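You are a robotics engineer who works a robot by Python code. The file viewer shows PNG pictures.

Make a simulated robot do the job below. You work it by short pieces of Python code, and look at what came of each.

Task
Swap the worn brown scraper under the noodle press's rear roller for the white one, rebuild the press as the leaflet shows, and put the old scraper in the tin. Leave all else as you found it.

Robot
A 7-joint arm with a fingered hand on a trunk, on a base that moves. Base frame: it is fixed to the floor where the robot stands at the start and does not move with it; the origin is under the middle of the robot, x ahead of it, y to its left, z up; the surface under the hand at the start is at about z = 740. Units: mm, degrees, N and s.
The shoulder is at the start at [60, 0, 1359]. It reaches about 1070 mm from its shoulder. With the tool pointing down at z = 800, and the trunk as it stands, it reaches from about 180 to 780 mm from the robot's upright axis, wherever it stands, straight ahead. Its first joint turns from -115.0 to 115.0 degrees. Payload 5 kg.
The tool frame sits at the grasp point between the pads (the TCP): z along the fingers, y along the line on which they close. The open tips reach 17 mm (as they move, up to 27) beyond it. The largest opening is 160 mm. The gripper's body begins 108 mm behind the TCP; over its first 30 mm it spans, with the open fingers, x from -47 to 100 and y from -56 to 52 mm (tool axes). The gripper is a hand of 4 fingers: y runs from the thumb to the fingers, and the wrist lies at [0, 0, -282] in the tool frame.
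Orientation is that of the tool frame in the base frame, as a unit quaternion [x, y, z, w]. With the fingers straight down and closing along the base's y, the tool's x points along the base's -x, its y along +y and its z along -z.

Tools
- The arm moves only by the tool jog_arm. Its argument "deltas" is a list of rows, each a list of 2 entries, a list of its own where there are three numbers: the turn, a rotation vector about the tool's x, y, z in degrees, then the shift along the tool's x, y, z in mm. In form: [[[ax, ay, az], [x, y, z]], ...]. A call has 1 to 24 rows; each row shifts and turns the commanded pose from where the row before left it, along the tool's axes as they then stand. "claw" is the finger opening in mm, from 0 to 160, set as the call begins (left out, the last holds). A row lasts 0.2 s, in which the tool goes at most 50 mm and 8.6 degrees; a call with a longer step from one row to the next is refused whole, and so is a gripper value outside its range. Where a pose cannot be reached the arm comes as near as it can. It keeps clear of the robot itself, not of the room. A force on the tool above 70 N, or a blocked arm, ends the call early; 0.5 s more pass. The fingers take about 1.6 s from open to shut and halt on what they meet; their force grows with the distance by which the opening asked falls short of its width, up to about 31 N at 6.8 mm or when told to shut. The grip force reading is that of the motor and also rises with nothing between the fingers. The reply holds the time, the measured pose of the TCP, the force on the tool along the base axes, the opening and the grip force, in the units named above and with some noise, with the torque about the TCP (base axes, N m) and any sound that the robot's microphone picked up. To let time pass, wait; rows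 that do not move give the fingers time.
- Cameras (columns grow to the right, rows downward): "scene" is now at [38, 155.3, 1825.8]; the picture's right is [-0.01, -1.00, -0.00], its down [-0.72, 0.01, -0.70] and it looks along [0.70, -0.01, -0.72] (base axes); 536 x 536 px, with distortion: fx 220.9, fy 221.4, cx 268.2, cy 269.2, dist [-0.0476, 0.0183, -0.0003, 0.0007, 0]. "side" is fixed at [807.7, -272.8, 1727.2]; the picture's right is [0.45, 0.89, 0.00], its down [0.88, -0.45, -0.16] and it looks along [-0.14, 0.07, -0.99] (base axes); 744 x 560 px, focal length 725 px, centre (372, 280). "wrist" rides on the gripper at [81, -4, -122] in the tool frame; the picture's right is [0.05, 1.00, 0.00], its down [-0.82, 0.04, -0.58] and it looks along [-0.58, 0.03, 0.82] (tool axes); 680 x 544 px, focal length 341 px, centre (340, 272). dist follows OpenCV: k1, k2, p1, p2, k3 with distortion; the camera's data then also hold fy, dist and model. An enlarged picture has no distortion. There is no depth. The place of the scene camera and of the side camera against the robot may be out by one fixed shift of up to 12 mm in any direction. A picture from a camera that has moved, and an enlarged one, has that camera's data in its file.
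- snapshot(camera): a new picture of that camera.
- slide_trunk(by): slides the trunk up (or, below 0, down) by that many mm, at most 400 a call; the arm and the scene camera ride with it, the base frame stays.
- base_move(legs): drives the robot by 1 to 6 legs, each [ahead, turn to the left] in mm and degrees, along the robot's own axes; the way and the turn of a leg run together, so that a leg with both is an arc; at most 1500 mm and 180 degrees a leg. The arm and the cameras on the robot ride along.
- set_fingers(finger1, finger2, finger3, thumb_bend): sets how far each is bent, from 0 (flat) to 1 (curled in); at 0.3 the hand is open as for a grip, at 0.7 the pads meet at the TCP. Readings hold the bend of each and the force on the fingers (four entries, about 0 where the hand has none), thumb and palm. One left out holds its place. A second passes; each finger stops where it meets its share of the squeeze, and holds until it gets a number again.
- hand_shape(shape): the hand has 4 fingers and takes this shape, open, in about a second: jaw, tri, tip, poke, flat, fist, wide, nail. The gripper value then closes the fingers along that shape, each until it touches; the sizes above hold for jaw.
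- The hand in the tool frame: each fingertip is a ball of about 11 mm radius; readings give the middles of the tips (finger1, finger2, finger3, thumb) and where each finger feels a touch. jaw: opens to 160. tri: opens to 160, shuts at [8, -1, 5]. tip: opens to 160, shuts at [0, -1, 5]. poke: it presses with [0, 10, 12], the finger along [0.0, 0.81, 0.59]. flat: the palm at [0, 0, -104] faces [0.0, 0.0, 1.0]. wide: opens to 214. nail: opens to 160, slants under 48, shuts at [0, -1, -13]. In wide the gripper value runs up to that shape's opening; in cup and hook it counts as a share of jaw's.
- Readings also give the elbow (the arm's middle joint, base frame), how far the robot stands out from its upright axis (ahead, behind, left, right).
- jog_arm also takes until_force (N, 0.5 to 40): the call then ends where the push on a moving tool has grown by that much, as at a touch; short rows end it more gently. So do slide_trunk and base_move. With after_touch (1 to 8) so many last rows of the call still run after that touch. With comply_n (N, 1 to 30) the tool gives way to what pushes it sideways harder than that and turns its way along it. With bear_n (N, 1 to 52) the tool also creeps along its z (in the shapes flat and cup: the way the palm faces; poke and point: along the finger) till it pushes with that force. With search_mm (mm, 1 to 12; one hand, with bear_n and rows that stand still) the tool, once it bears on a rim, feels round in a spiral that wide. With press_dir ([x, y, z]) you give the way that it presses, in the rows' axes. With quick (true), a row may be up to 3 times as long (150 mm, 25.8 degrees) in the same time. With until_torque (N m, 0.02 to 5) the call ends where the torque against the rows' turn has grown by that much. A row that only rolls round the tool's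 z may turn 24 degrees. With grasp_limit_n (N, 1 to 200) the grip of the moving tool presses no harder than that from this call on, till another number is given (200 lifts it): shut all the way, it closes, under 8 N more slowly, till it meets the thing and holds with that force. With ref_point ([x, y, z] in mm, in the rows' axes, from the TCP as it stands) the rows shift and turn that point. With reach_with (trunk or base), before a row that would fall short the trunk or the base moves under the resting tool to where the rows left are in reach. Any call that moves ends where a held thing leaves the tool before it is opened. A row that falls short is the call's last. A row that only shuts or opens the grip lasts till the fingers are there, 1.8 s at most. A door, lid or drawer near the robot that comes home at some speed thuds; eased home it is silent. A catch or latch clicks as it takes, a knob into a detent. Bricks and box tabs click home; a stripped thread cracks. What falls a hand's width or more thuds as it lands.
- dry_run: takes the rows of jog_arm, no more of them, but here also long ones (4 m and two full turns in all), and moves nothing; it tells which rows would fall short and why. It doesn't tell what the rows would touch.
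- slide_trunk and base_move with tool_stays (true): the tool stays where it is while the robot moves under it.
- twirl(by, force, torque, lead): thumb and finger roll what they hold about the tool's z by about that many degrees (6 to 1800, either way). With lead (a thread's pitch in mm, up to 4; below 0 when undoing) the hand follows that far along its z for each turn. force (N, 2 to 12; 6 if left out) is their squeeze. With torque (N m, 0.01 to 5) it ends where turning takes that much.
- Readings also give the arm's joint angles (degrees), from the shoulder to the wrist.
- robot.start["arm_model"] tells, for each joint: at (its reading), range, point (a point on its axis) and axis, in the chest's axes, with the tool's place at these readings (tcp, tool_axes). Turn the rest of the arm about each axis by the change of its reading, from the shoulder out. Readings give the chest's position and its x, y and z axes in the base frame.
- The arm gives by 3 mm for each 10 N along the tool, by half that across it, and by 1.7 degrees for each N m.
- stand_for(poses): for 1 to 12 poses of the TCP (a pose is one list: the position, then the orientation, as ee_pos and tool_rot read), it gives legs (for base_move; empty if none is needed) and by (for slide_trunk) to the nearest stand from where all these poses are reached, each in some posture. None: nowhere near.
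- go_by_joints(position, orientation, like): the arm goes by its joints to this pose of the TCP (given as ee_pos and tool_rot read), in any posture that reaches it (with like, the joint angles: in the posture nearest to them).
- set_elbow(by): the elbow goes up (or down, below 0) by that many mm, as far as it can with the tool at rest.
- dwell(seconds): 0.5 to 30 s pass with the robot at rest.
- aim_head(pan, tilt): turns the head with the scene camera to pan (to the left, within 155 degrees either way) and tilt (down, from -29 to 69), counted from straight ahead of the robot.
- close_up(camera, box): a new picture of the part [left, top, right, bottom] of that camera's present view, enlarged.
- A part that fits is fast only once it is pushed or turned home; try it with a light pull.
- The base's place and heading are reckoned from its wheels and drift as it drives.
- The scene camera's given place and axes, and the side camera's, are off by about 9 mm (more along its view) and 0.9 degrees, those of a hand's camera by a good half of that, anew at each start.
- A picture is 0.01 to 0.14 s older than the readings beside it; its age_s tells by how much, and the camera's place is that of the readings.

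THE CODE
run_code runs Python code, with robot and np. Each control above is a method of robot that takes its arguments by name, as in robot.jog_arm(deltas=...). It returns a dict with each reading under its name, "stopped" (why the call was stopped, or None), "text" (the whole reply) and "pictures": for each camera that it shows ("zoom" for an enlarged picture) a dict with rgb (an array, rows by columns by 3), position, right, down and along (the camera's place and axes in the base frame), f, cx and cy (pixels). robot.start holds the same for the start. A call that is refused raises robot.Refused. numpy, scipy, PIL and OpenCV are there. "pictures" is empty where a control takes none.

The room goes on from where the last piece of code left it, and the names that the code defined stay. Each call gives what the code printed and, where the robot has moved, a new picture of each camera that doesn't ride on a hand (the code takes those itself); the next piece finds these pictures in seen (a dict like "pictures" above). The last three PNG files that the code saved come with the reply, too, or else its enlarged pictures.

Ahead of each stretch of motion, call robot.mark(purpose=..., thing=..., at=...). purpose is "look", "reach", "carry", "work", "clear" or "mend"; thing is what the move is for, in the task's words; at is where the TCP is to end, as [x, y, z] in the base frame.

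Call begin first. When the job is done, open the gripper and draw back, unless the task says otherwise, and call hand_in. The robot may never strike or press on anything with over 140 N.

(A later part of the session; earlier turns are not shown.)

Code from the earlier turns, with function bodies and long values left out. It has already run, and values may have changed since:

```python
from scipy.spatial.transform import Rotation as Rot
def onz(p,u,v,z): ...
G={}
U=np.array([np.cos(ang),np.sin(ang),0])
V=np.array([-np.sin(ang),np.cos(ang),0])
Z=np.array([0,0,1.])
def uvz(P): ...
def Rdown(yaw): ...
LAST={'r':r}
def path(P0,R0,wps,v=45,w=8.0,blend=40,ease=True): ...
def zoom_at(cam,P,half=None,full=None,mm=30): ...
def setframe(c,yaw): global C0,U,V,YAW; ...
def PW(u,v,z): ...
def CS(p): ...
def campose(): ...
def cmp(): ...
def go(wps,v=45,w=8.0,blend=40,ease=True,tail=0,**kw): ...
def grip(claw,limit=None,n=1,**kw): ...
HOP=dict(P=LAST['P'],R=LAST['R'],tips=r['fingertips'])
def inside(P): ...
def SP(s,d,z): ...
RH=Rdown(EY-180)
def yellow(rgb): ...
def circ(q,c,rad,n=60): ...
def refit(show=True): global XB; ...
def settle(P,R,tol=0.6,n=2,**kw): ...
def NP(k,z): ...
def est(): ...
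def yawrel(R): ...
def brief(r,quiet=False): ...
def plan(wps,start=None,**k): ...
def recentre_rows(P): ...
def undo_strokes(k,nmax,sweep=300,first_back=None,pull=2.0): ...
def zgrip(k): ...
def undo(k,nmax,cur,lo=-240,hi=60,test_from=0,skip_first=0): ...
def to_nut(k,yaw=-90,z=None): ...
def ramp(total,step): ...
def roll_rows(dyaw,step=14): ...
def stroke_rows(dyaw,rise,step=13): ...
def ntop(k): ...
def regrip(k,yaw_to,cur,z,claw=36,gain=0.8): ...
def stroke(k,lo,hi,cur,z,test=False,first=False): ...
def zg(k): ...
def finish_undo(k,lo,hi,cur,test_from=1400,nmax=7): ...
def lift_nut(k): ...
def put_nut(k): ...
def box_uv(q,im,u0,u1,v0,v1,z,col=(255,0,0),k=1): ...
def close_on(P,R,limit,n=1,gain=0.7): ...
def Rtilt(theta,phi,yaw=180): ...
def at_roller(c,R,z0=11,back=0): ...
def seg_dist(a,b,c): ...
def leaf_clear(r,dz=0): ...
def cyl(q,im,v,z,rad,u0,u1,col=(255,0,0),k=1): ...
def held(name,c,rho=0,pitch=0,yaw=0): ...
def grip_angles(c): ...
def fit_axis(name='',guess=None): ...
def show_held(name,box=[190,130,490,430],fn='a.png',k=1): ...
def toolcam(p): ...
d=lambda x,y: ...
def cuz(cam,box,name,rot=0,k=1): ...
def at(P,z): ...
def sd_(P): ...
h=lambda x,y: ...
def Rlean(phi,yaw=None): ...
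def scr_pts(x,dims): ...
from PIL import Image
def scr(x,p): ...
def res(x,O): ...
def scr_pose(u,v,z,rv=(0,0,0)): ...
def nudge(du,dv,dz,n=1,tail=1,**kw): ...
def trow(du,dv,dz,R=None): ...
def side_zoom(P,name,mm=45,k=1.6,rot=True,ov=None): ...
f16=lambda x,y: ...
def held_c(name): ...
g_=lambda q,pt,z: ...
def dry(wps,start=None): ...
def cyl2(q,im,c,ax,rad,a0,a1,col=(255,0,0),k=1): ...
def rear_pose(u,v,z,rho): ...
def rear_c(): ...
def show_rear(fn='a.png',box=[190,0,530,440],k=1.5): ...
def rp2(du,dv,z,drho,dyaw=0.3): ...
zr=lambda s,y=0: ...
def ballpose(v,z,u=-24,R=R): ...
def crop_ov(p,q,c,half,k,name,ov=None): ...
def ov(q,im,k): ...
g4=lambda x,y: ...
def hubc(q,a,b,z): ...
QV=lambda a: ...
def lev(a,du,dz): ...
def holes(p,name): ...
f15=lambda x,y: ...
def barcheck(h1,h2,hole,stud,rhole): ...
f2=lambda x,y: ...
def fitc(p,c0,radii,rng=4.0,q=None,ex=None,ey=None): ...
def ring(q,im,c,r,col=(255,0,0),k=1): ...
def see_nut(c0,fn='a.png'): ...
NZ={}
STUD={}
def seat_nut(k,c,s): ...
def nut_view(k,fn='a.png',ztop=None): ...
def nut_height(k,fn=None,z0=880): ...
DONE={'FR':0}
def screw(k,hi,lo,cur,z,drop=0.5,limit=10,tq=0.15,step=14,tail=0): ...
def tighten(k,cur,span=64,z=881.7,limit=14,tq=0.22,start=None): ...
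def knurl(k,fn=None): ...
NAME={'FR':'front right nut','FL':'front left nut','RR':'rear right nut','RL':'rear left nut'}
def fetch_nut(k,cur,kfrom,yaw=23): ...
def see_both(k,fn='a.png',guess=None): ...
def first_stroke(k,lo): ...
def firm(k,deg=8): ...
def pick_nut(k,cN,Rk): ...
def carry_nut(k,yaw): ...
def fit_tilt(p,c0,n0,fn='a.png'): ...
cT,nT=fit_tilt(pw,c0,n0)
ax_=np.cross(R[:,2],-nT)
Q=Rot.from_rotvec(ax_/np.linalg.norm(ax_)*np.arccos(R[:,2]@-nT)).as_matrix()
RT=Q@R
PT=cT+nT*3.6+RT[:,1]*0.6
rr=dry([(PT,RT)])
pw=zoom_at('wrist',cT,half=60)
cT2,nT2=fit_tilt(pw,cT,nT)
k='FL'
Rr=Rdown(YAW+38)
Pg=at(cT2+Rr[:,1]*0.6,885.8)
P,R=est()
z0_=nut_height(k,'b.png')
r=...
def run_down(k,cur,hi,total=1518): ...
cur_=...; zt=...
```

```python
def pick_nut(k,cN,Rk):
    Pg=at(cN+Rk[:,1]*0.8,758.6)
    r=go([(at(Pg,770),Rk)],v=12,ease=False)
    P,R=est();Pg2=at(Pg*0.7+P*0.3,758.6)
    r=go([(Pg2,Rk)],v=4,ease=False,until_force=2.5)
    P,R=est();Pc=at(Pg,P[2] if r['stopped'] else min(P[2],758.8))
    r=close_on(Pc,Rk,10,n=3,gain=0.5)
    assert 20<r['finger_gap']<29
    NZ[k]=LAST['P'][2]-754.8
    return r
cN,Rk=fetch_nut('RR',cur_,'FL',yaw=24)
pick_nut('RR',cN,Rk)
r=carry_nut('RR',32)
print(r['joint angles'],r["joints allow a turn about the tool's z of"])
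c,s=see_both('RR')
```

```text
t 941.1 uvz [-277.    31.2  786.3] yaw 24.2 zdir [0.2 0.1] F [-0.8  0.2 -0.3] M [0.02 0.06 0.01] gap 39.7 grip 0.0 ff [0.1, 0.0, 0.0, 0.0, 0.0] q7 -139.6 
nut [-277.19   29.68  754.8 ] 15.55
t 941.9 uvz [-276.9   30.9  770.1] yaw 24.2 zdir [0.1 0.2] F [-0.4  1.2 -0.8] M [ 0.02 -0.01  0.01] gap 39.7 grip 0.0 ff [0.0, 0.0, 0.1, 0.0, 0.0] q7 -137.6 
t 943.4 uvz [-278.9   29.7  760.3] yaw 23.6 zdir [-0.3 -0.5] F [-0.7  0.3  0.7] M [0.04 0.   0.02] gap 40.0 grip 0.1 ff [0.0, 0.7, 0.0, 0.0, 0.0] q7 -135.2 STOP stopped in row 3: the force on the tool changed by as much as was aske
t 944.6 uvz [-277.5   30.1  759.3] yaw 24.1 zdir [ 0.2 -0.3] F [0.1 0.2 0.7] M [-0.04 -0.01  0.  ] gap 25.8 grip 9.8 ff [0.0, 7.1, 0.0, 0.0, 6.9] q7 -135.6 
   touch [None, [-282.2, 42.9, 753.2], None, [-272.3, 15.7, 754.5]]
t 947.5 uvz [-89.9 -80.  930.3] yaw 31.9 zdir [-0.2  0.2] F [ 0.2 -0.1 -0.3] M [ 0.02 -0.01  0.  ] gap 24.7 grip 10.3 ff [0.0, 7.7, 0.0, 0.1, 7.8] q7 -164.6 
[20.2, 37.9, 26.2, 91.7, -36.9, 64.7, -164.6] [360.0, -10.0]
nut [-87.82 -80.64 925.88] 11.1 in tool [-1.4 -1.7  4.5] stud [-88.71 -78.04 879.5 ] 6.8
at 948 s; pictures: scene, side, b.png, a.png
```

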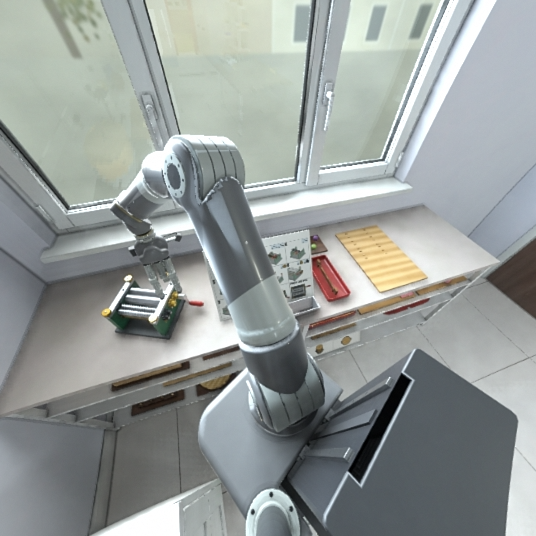

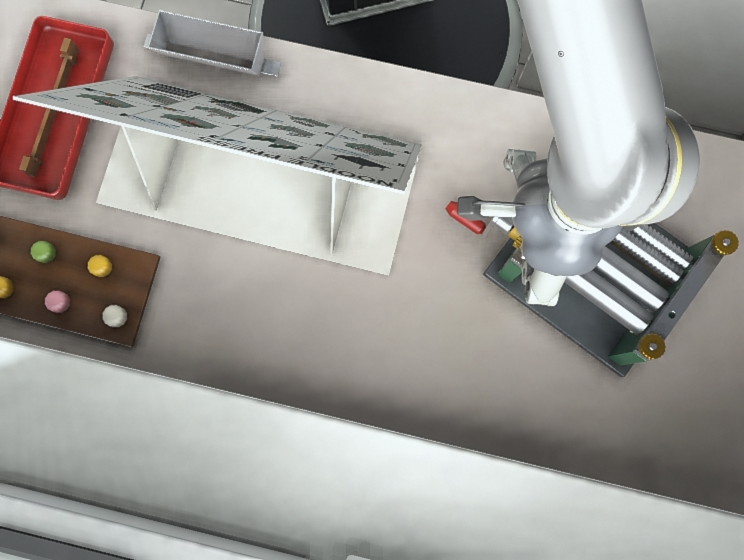

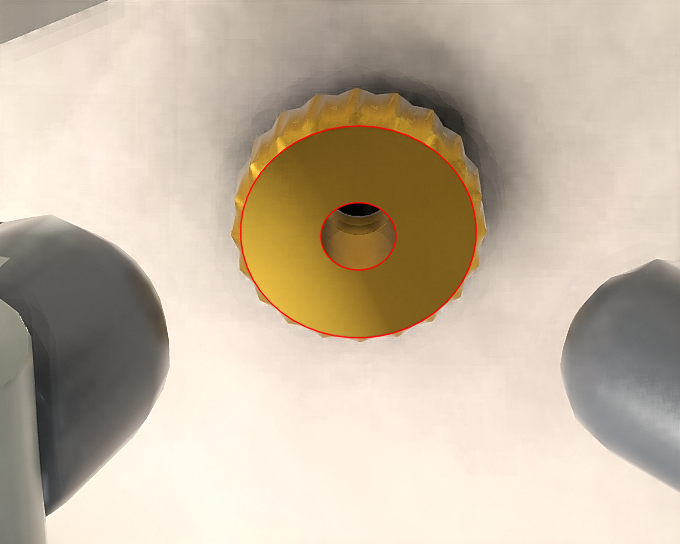

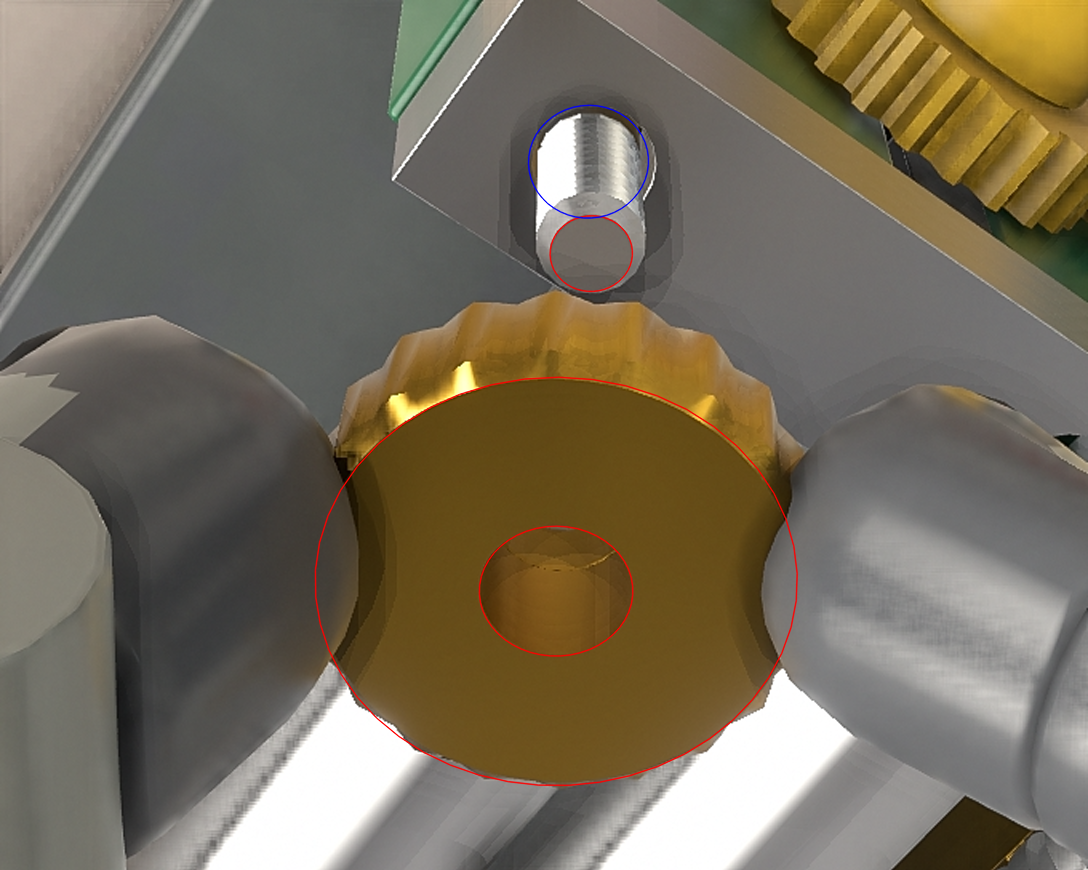

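```python
import inspect, linecache
k='RR'
p=zoom_at('wrist',c,half=40)
c2,n2=fit_tilt(p,c,Z,'a.png')
print(np.round(uvz(c2),1), np.round(np.degrees(np.arcsin([n2@U,n2@V])),1))
c,s=see_both('RR','b.png')
P,R=est();print(uvz(P),yawrel(R),np.round(np.degrees(np.arcsin(np.array([U,V])@R[:,2])),1))
```

```text
[-88.7 -81.3 927.8] [3.4 0. ]
nut [-87.82 -80.64 925.88] 11.1 in tool [-1.4 -1.7  4.5] stud [-88.71 -78.04 879.5 ] 6.7
[-89.89 -79.96 930.35] 31.864460376066006 [-0.2  0.2]
at 948 s; pictures: a.png, b.png
```

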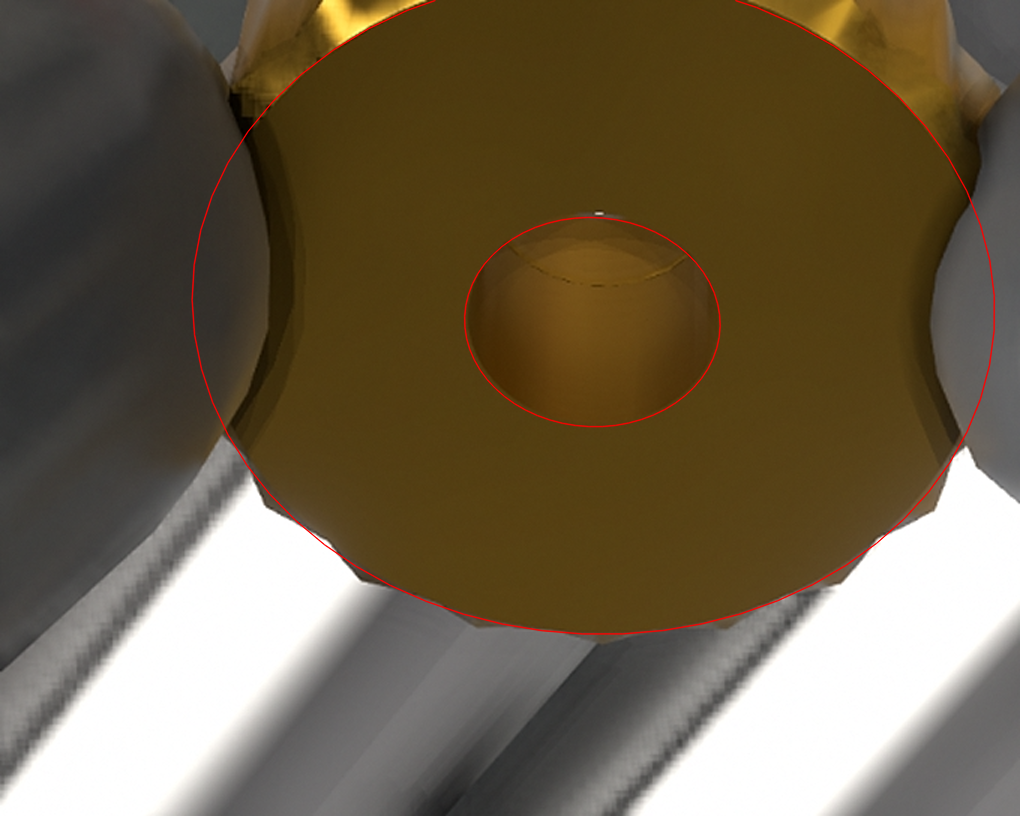

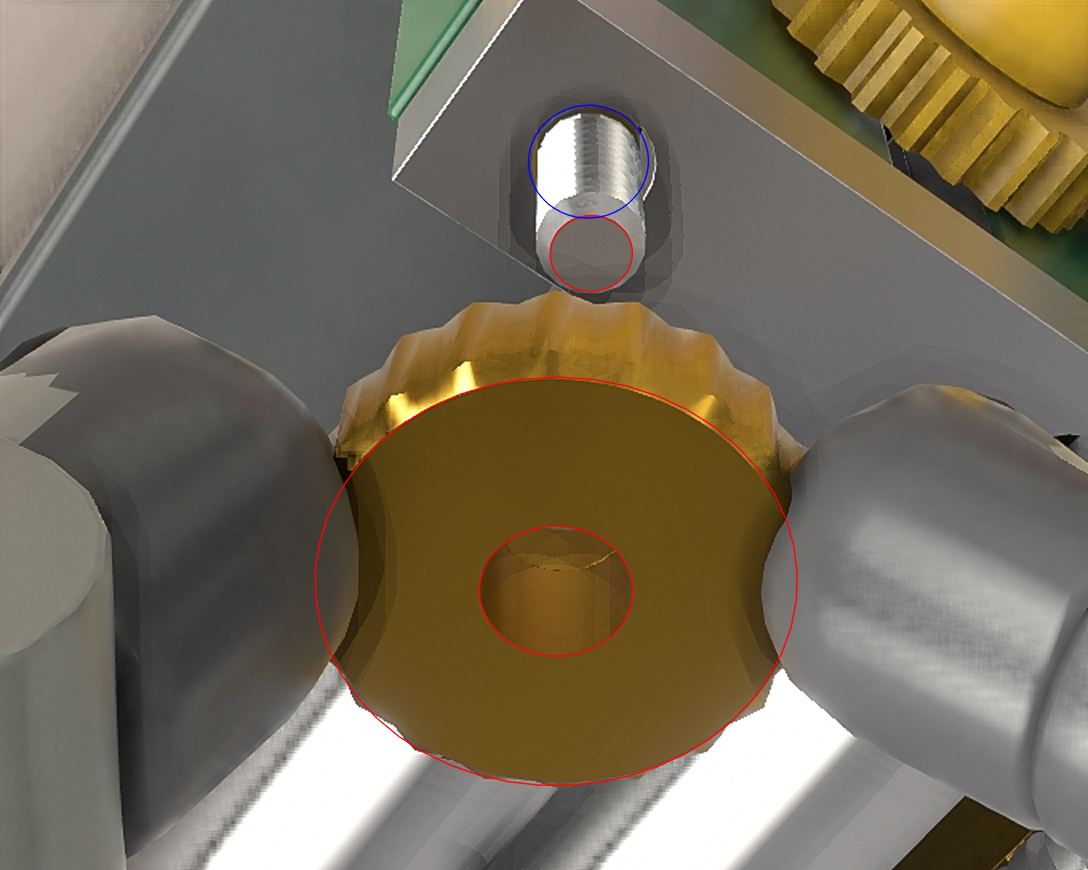

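```python
robot.mark(purpose='carry',thing=NAME['RR'],at=at(s,886.5).tolist())
r=seat_nut('RR',c,s)
z0_=nut_height('RR','b.png')
```

```text
t 948.6 uvz [-91.3 -76.6 902.3] yaw 31.8 zdir [-0.2  0.2] F [-0.9  0.5 -1.5] M [ 0.01 -0.    0.  ] gap 24.7 grip 10.1 ff [0.1, 7.7, 0.0, 0.1, 7.7] q7 -162.1 
t 951.2 uvz [-90.8 -77.5 887.6] yaw 31.9 zdir [-0.2  0.2] F [-0.6 -0.1  0.9] M [-0.01 -0.   -0.01] gap 23.4 grip 9.7 ff [0.0, 8.1, 0.0, 0.1, 8.0] q7 -161.1 STOP stopped in row 10: the force on the tool changed by as much as was ask
nut top 883.1 xy err [ 0.  -0.1] [None, [0.0, 13.0, 5.5], None, [-0.5, -15.7, 4.3]]
   nut top 882.33 stud [-89.  -77.2] 7.6 12.2
at 951 s; pictures: scene, side, b.png
```

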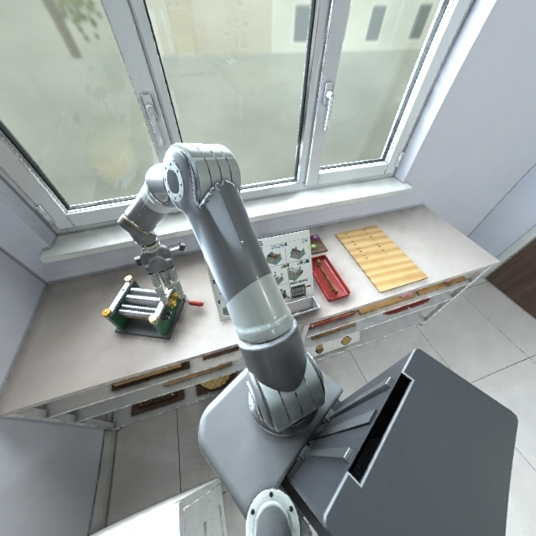

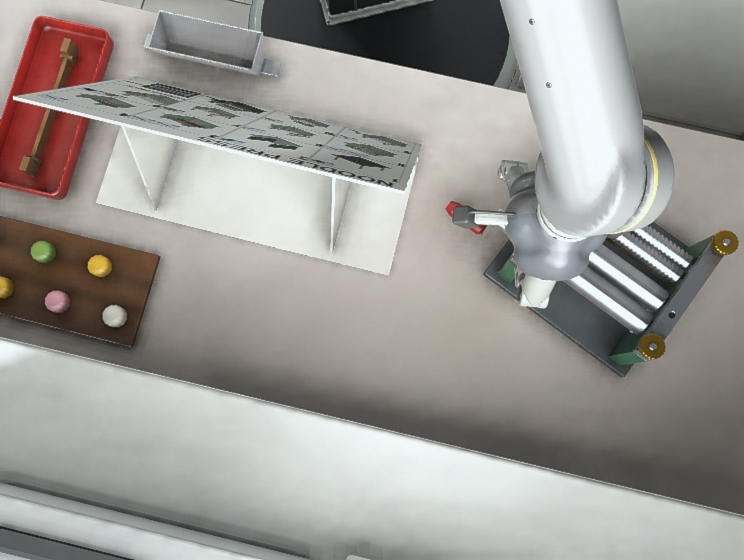

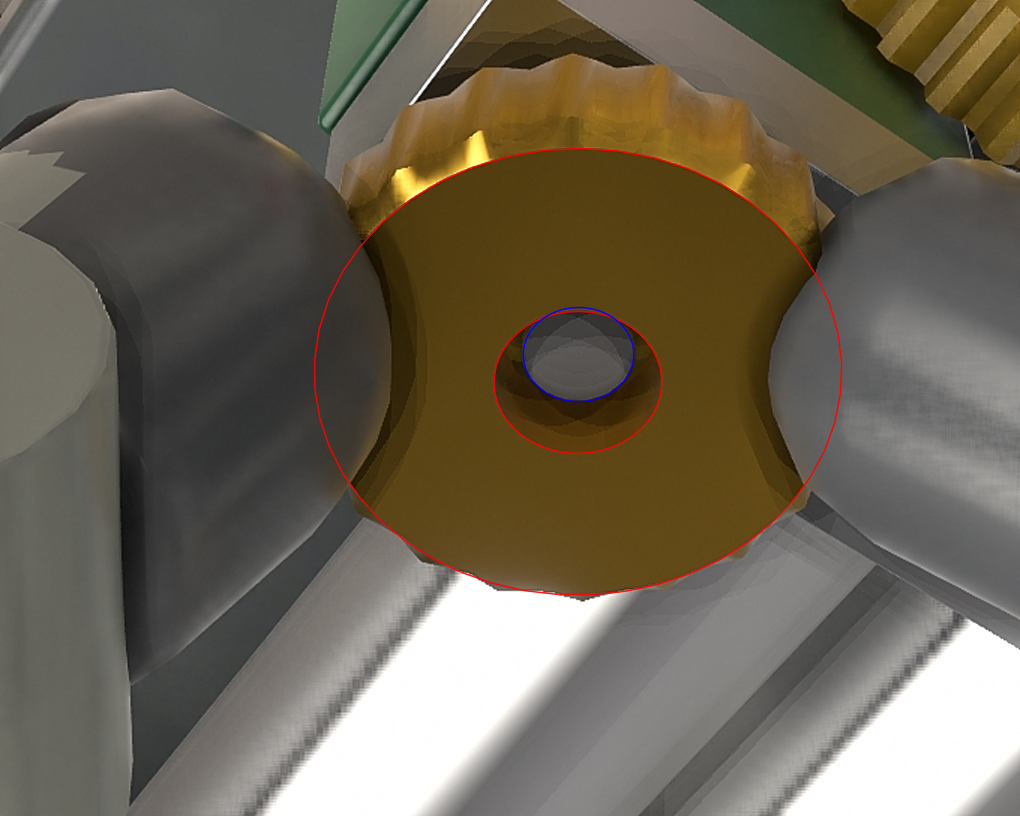

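```python
print(LAST['r']["joints allow a turn about the tool's z of"], LAST['r']['joint angles'])
r=robot.dry_run(deltas=stroke_rows(-282-32,-1.7,14));print(r['text'][:400])
```

```text
[360.0, -20.0] [19.5, 41.2, 25.3, 93.4, -37.2, 58.9, -161.1]
Traceback (most recent call last):
  File "code178", line 2, in <module>
    r=robot.dry_run(deltas=stroke_rows(-282-32,-1.7,14));print(r['text'][:400])
Refused: the rows must be a list of 1 to 24 entries
at 951 s; pictures: none, as the robot has not moved
```

```python
r=robot.dry_run(deltas=[[[0,0,39.5],[0,0,0]]]*8);print(r['text'][:500])
```

```text
every row is in reach
fingertips at the last pose, as now bent (base frame): [[651.0, -85.0, 883.0], [720.0, -43.0, 880.0], [639.0, -27.0, 883.0], [761.0, -35.0, 883.0]]
at 951 s; pictures: scene, side
```

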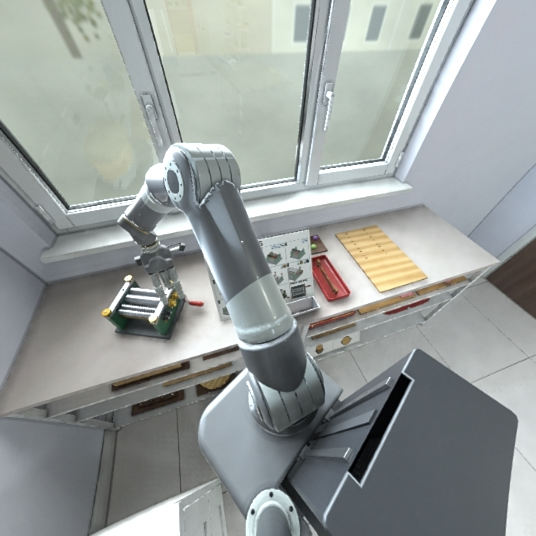

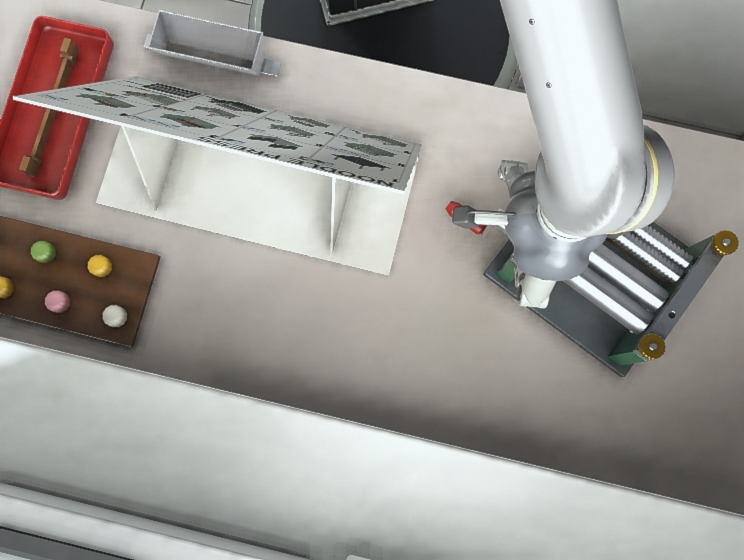

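```python
z1_=first_stroke('RR',-280);cur_=-280
```

```text
t 957.0 uvz [-90.6 -78.7 886.7] yaw 79.4 zdir [-0.2 -0. ] F [ 3.8 -3.5  0.8] M [-0.   -0.05  0.03] gap 23.2 grip 10.1 ff [0.1, 6.7, 0.1, 0.0, 10.8] q7 104.5 
[-31.9, 49.1, -47.9, 93.5, 23.6, 66.9, 104.5] [471.5, 179.3, 1357.7] [130.0, -330.0]
   nut top 881.41 stud [-89.1 -78.2] 10.0 13.4
at 957 s; pictures: scene, side, a.png
```

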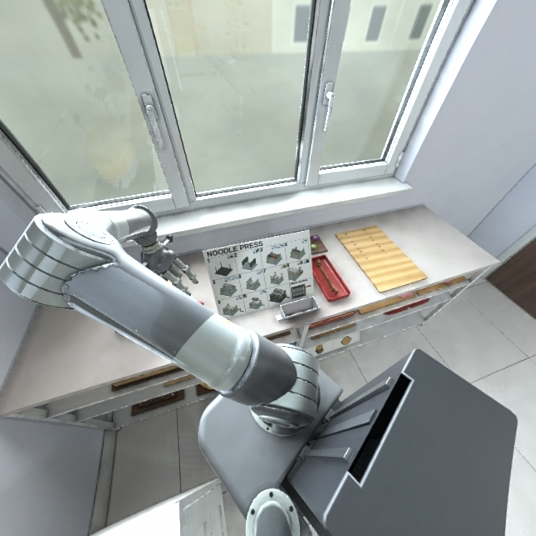

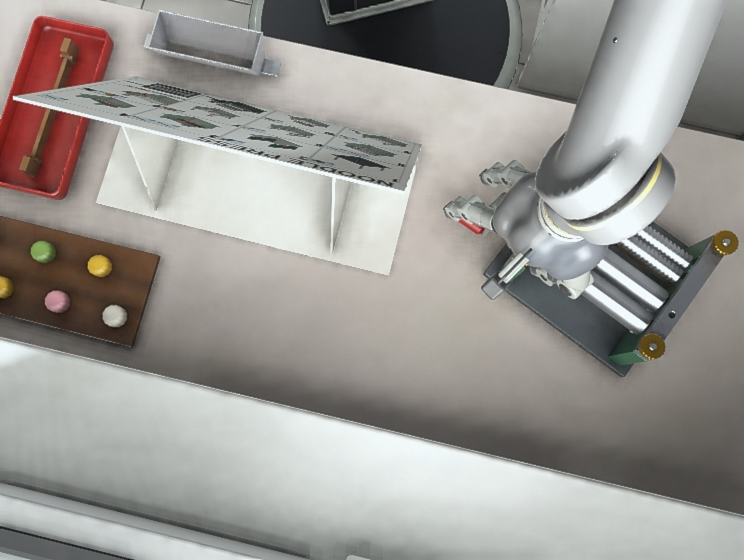

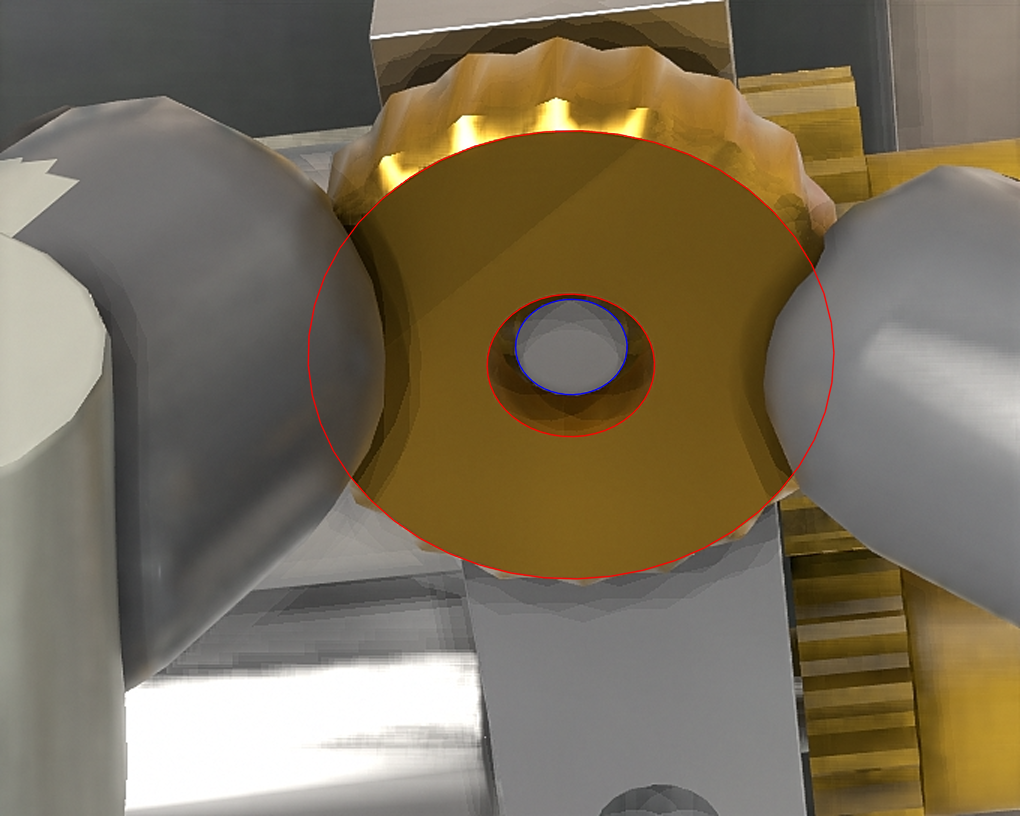

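```python
robot.mark(purpose='work',thing=NAME['RR'],at=NP('RR',885).tolist())
cur_,zt=run_down('RR',cur_,32)
print(cur_,zt,DONE)
```

```text
t 970.0 uvz [-89.9 -78.1 885.1] yaw 76.8 zdir [ 0.1 -0. ] F [ 2.  -0.8  0.5] M [ 0.01 -0.    0.01] gap 22.9 grip 9.4 ff [0.0, 7.9, 0.1, 0.0, 10.7] q7 106.9 
   nut top 880.19 stud [-89.1 -77.1] 10.8 14.6
t 982.6 uvz [-89.  -79.  884.6] yaw 77.0 zdir [-0.3  0.1] F [ 1.5 -2.3  0.4] M [-0.   -0.01  0.02] gap 23.4 grip 10.3 ff [0.0, 8.4, 0.1, 0.1, 11.1] q7 107.2 
   nut top 879.14 stud [-89.2 -78.3] 10.1 14.4
t 995.3 uvz [-90.1 -78.1 885.8] yaw 76.9 zdir [-0.1  0. ] F [ 0.3 -1.6  0.4] M [-0.05 -0.03  0.  ] gap 23.3 grip 9.8 ff [0.0, 8.3, 0.1, 0.0, 8.2] q7 107.2 
   nut top 878.06 stud [-89.1 -77.6] 9.1 13.2
t 1006.7 uvz [-90.1 -78.3 886.4] yaw 131.6 zdir [-0. -0.] F [-0.1  0.7  4.1] M [0.04 0.01 0.11] gap 23.6 grip 4.9 ff [0.1, 5.0, 0.0, 0.1, 6.0] q7 63.0 
   nut top 877.23 stud [-88.  -76.9] 10.3 15.8
-228.42244217173698 877.2314494028187 {'FR': np.float64(1610.3927034246713), 'RL': np.float64(1555.4280183333058), 'FL': np.float64(1586.2723718539905), 'RR': np.float64(1517.5793215329625)}
at 1007 s; pictures: scene, side, a.png
```

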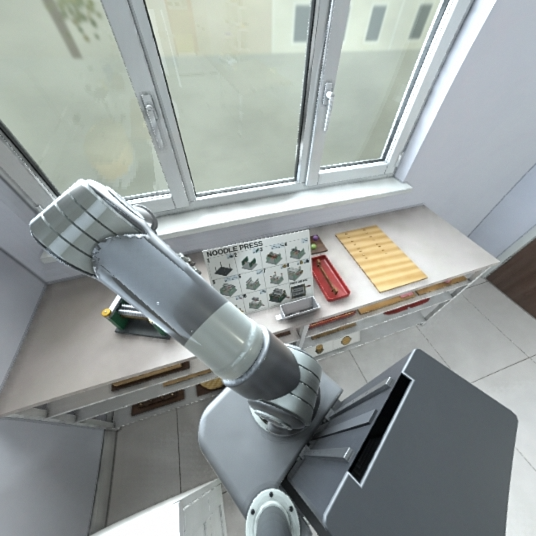

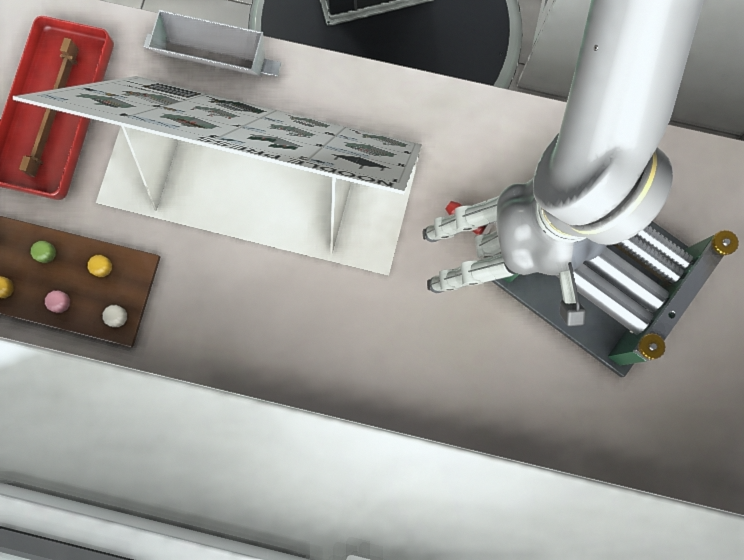

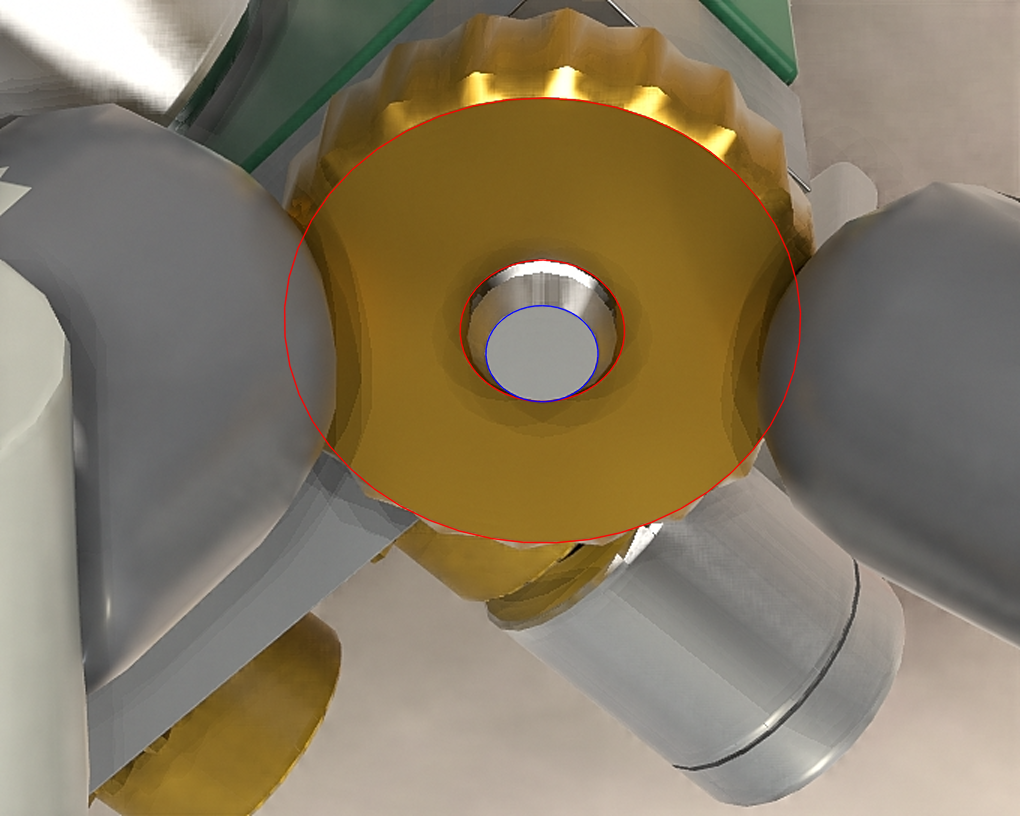

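```python
robot.mark(purpose='work',thing=NAME['RR'],at=NP('RR',881.4).tolist())
cur_=tighten('RR',cur_,span=76,z=881.4,limit=18,tq=0.25,start=-228)
zt=nut_height('RR','a.png');print(cur_)
```

```text
t 1014.6 uvz [-89.4 -76.2 880.5] yaw 69.6 zdir [-0.1  0. ] F [0.8 2.5 0.8] M [-0.01  0.05  0.24] gap 24.6 grip 18.2 ff [0.0, 17.1, 0.0, 0.1, 18.3] q7 113.9 STOP stopped in row 14: the torque grew by the amount asked; the commanded 
   turned 62 total 1580
   nut top 877.13 stud [-88.8 -77.5] 9.0 15.4
-290.37074964536475
at 1015 s; pictures: scene, side, a.png
```

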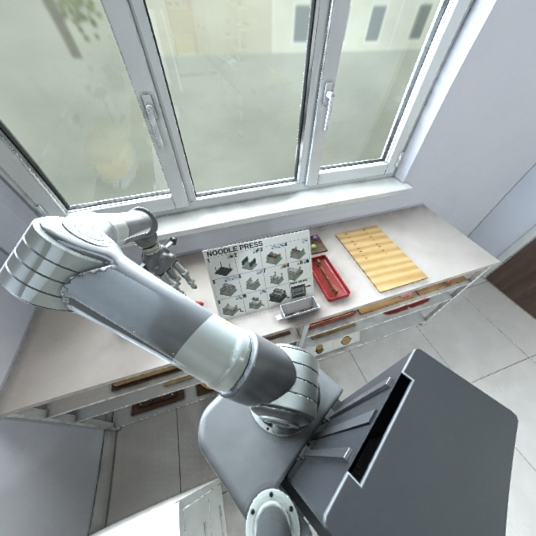

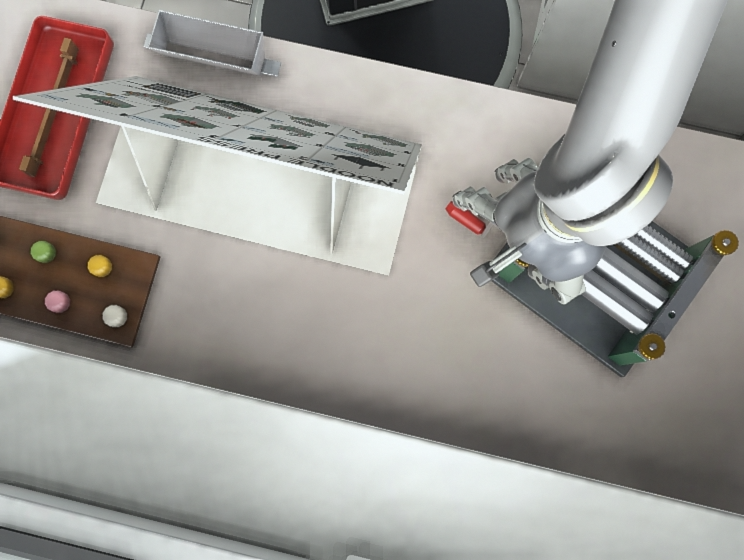

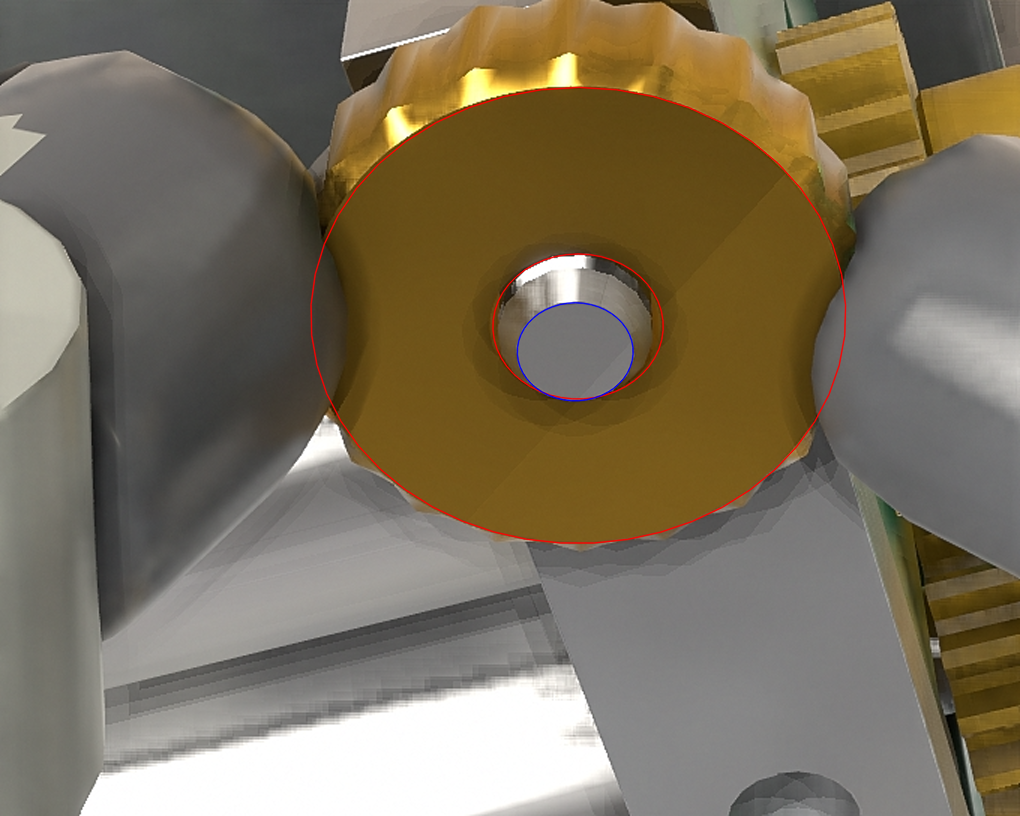

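```python
cuz('scene',[200,225,325,325],'a.png',2)
side_zoom(at(HOP['P2'],770),'b.png',110)
Image.fromarray(HOP['pic']['rgb']).save('c.png')
```

```text
at 1015 s; pictures: a.png, b.png, c.png
```

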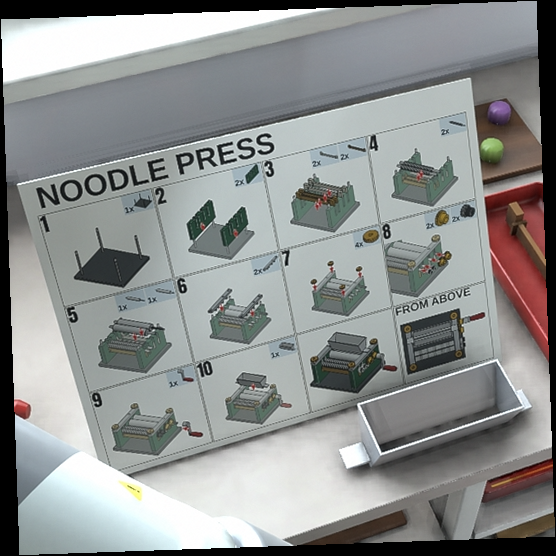

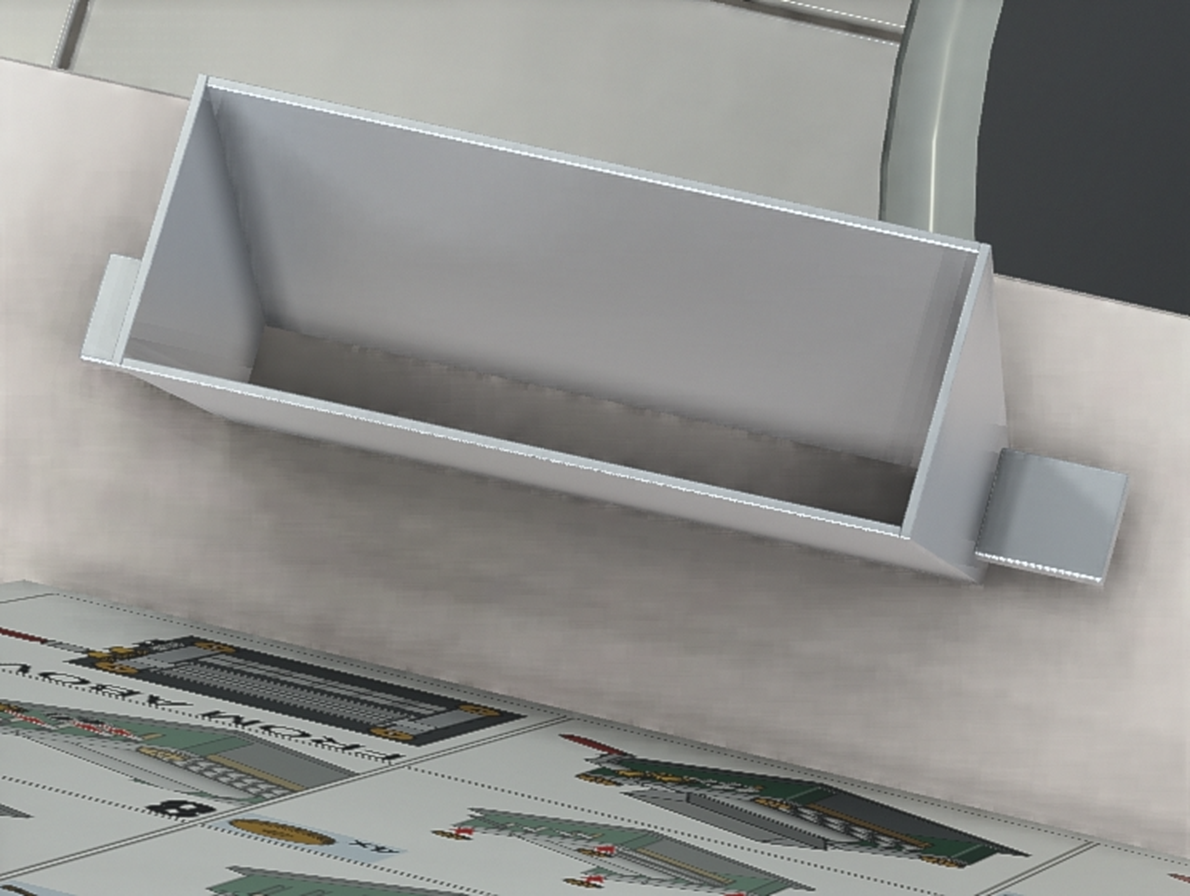

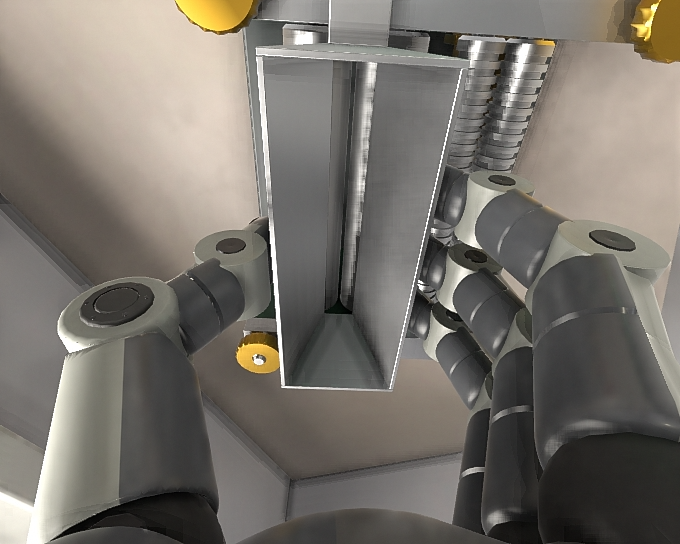

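```python
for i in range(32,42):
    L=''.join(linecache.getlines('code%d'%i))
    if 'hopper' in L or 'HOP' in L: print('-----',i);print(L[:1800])
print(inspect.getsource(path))
print(sd_(HOP['P2']),yawrel(HOP['R2']),yawrel(RH))
```

```text
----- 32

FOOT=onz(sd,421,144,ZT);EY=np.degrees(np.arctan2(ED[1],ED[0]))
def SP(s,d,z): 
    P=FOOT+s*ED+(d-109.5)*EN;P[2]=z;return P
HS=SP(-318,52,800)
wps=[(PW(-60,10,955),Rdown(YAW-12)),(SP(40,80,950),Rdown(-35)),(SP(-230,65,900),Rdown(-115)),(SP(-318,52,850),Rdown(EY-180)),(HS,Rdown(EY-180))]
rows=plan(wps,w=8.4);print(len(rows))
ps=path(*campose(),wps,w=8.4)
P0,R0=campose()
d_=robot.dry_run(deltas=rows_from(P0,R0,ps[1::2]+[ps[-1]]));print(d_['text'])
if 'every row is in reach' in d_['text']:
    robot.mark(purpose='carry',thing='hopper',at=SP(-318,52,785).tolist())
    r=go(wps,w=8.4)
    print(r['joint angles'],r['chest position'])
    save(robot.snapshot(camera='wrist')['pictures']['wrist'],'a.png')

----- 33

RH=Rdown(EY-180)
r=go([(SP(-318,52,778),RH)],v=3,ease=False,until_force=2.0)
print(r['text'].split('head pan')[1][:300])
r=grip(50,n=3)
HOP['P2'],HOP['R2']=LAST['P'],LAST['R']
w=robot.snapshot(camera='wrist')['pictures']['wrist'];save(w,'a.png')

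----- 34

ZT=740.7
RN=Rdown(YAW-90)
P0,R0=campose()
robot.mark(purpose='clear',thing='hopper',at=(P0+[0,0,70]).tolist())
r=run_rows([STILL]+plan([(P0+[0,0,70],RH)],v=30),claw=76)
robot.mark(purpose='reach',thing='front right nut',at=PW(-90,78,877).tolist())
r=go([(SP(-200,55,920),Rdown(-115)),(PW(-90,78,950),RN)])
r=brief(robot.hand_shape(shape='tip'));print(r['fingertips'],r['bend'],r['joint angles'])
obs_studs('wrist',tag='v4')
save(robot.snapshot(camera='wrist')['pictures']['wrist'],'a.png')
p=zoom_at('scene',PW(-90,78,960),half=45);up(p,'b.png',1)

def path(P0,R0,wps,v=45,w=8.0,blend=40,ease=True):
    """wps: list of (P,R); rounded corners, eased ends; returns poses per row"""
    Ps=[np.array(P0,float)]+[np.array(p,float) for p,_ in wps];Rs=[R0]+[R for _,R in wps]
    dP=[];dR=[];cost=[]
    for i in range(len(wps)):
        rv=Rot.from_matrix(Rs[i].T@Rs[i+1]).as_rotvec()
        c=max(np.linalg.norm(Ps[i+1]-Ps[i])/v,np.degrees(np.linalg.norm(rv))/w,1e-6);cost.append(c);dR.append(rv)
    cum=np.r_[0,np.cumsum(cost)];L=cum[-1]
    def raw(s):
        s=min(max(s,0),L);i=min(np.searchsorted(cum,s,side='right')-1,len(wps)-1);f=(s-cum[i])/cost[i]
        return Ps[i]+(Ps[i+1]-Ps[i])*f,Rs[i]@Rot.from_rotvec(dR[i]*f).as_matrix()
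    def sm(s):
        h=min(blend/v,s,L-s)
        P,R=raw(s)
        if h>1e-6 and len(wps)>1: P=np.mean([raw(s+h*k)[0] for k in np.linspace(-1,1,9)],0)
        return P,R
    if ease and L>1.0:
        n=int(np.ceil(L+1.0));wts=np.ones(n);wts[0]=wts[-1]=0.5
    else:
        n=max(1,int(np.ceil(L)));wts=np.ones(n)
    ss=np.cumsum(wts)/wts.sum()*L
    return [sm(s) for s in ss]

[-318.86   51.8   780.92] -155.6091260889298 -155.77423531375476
at 1015 s; pictures: none, as the robot has not moved
```

```python
r=LAST['r'];print(r['chest position'],r['joint angles'],r['elbow'])
P0,R0=est()
w1=[(at(P0,940),R0),(PW(-110,-10,950),Rdown(YAW-235)),(PW(-215,50,945),Rdown(YAW-175)),(SP(-95,58,930),RH),(SP(-250,54,890),RH),(SP(-318.5,52,850),RH),(SP(-318.5,52,781),RH)]
d_=dry(w1)
w2=w1+[(SP(-318.5,52,850),RH),(SP(-230,60,900),Rdown(-115)),(SP(40,80,950),Rdown(-35)),(PW(-60,10,955),Rdown(YAW-12)),(PW(0.5,-30,940),Rdown(YAW)),(PW(0.5,-30,894),Rdown(YAW))]
d_=dry(w2)
p=side_zoom(at(HOP['P2'],770),'b.png',110);q=CS(p)
for n,xy in dict(a=(202,75),b=(991,243),c=(909,539),d=(114,364)).items(): print(n,sd_(onz(q,*f16(*xy),796)))
```

```text
[108.1, 119.2, 1123.7] [-32.3, 49.9, -48.3, 93.6, 24.9, 66.7, 113.9] [471.7, 181.3, 1352.6]
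every row is in reach
fingertips at the last pose, as now bent (base frame): [[358.0, -291.0, 776.0], [284.0, -265.0, 775.0], [317.0, -335.0, 777.0], [249.0, -234.0, 777.0]]
every row is in reach
fingertips at the last pose, as now bent (base frame): [[737.0, 116.0, 889.0], [794.0, 61.0, 887.0], [792.0, 139.0, 890.0], [813.0, 18.0, 889.0]]
a [-395.15   20.85  796.  ]
b [-247.26   20.05  796.  ]
c [-247.03   78.4   796.  ]
d [-394.94   78.53  796.  ]
at 1015 s; pictures: scene, side, b.png
```

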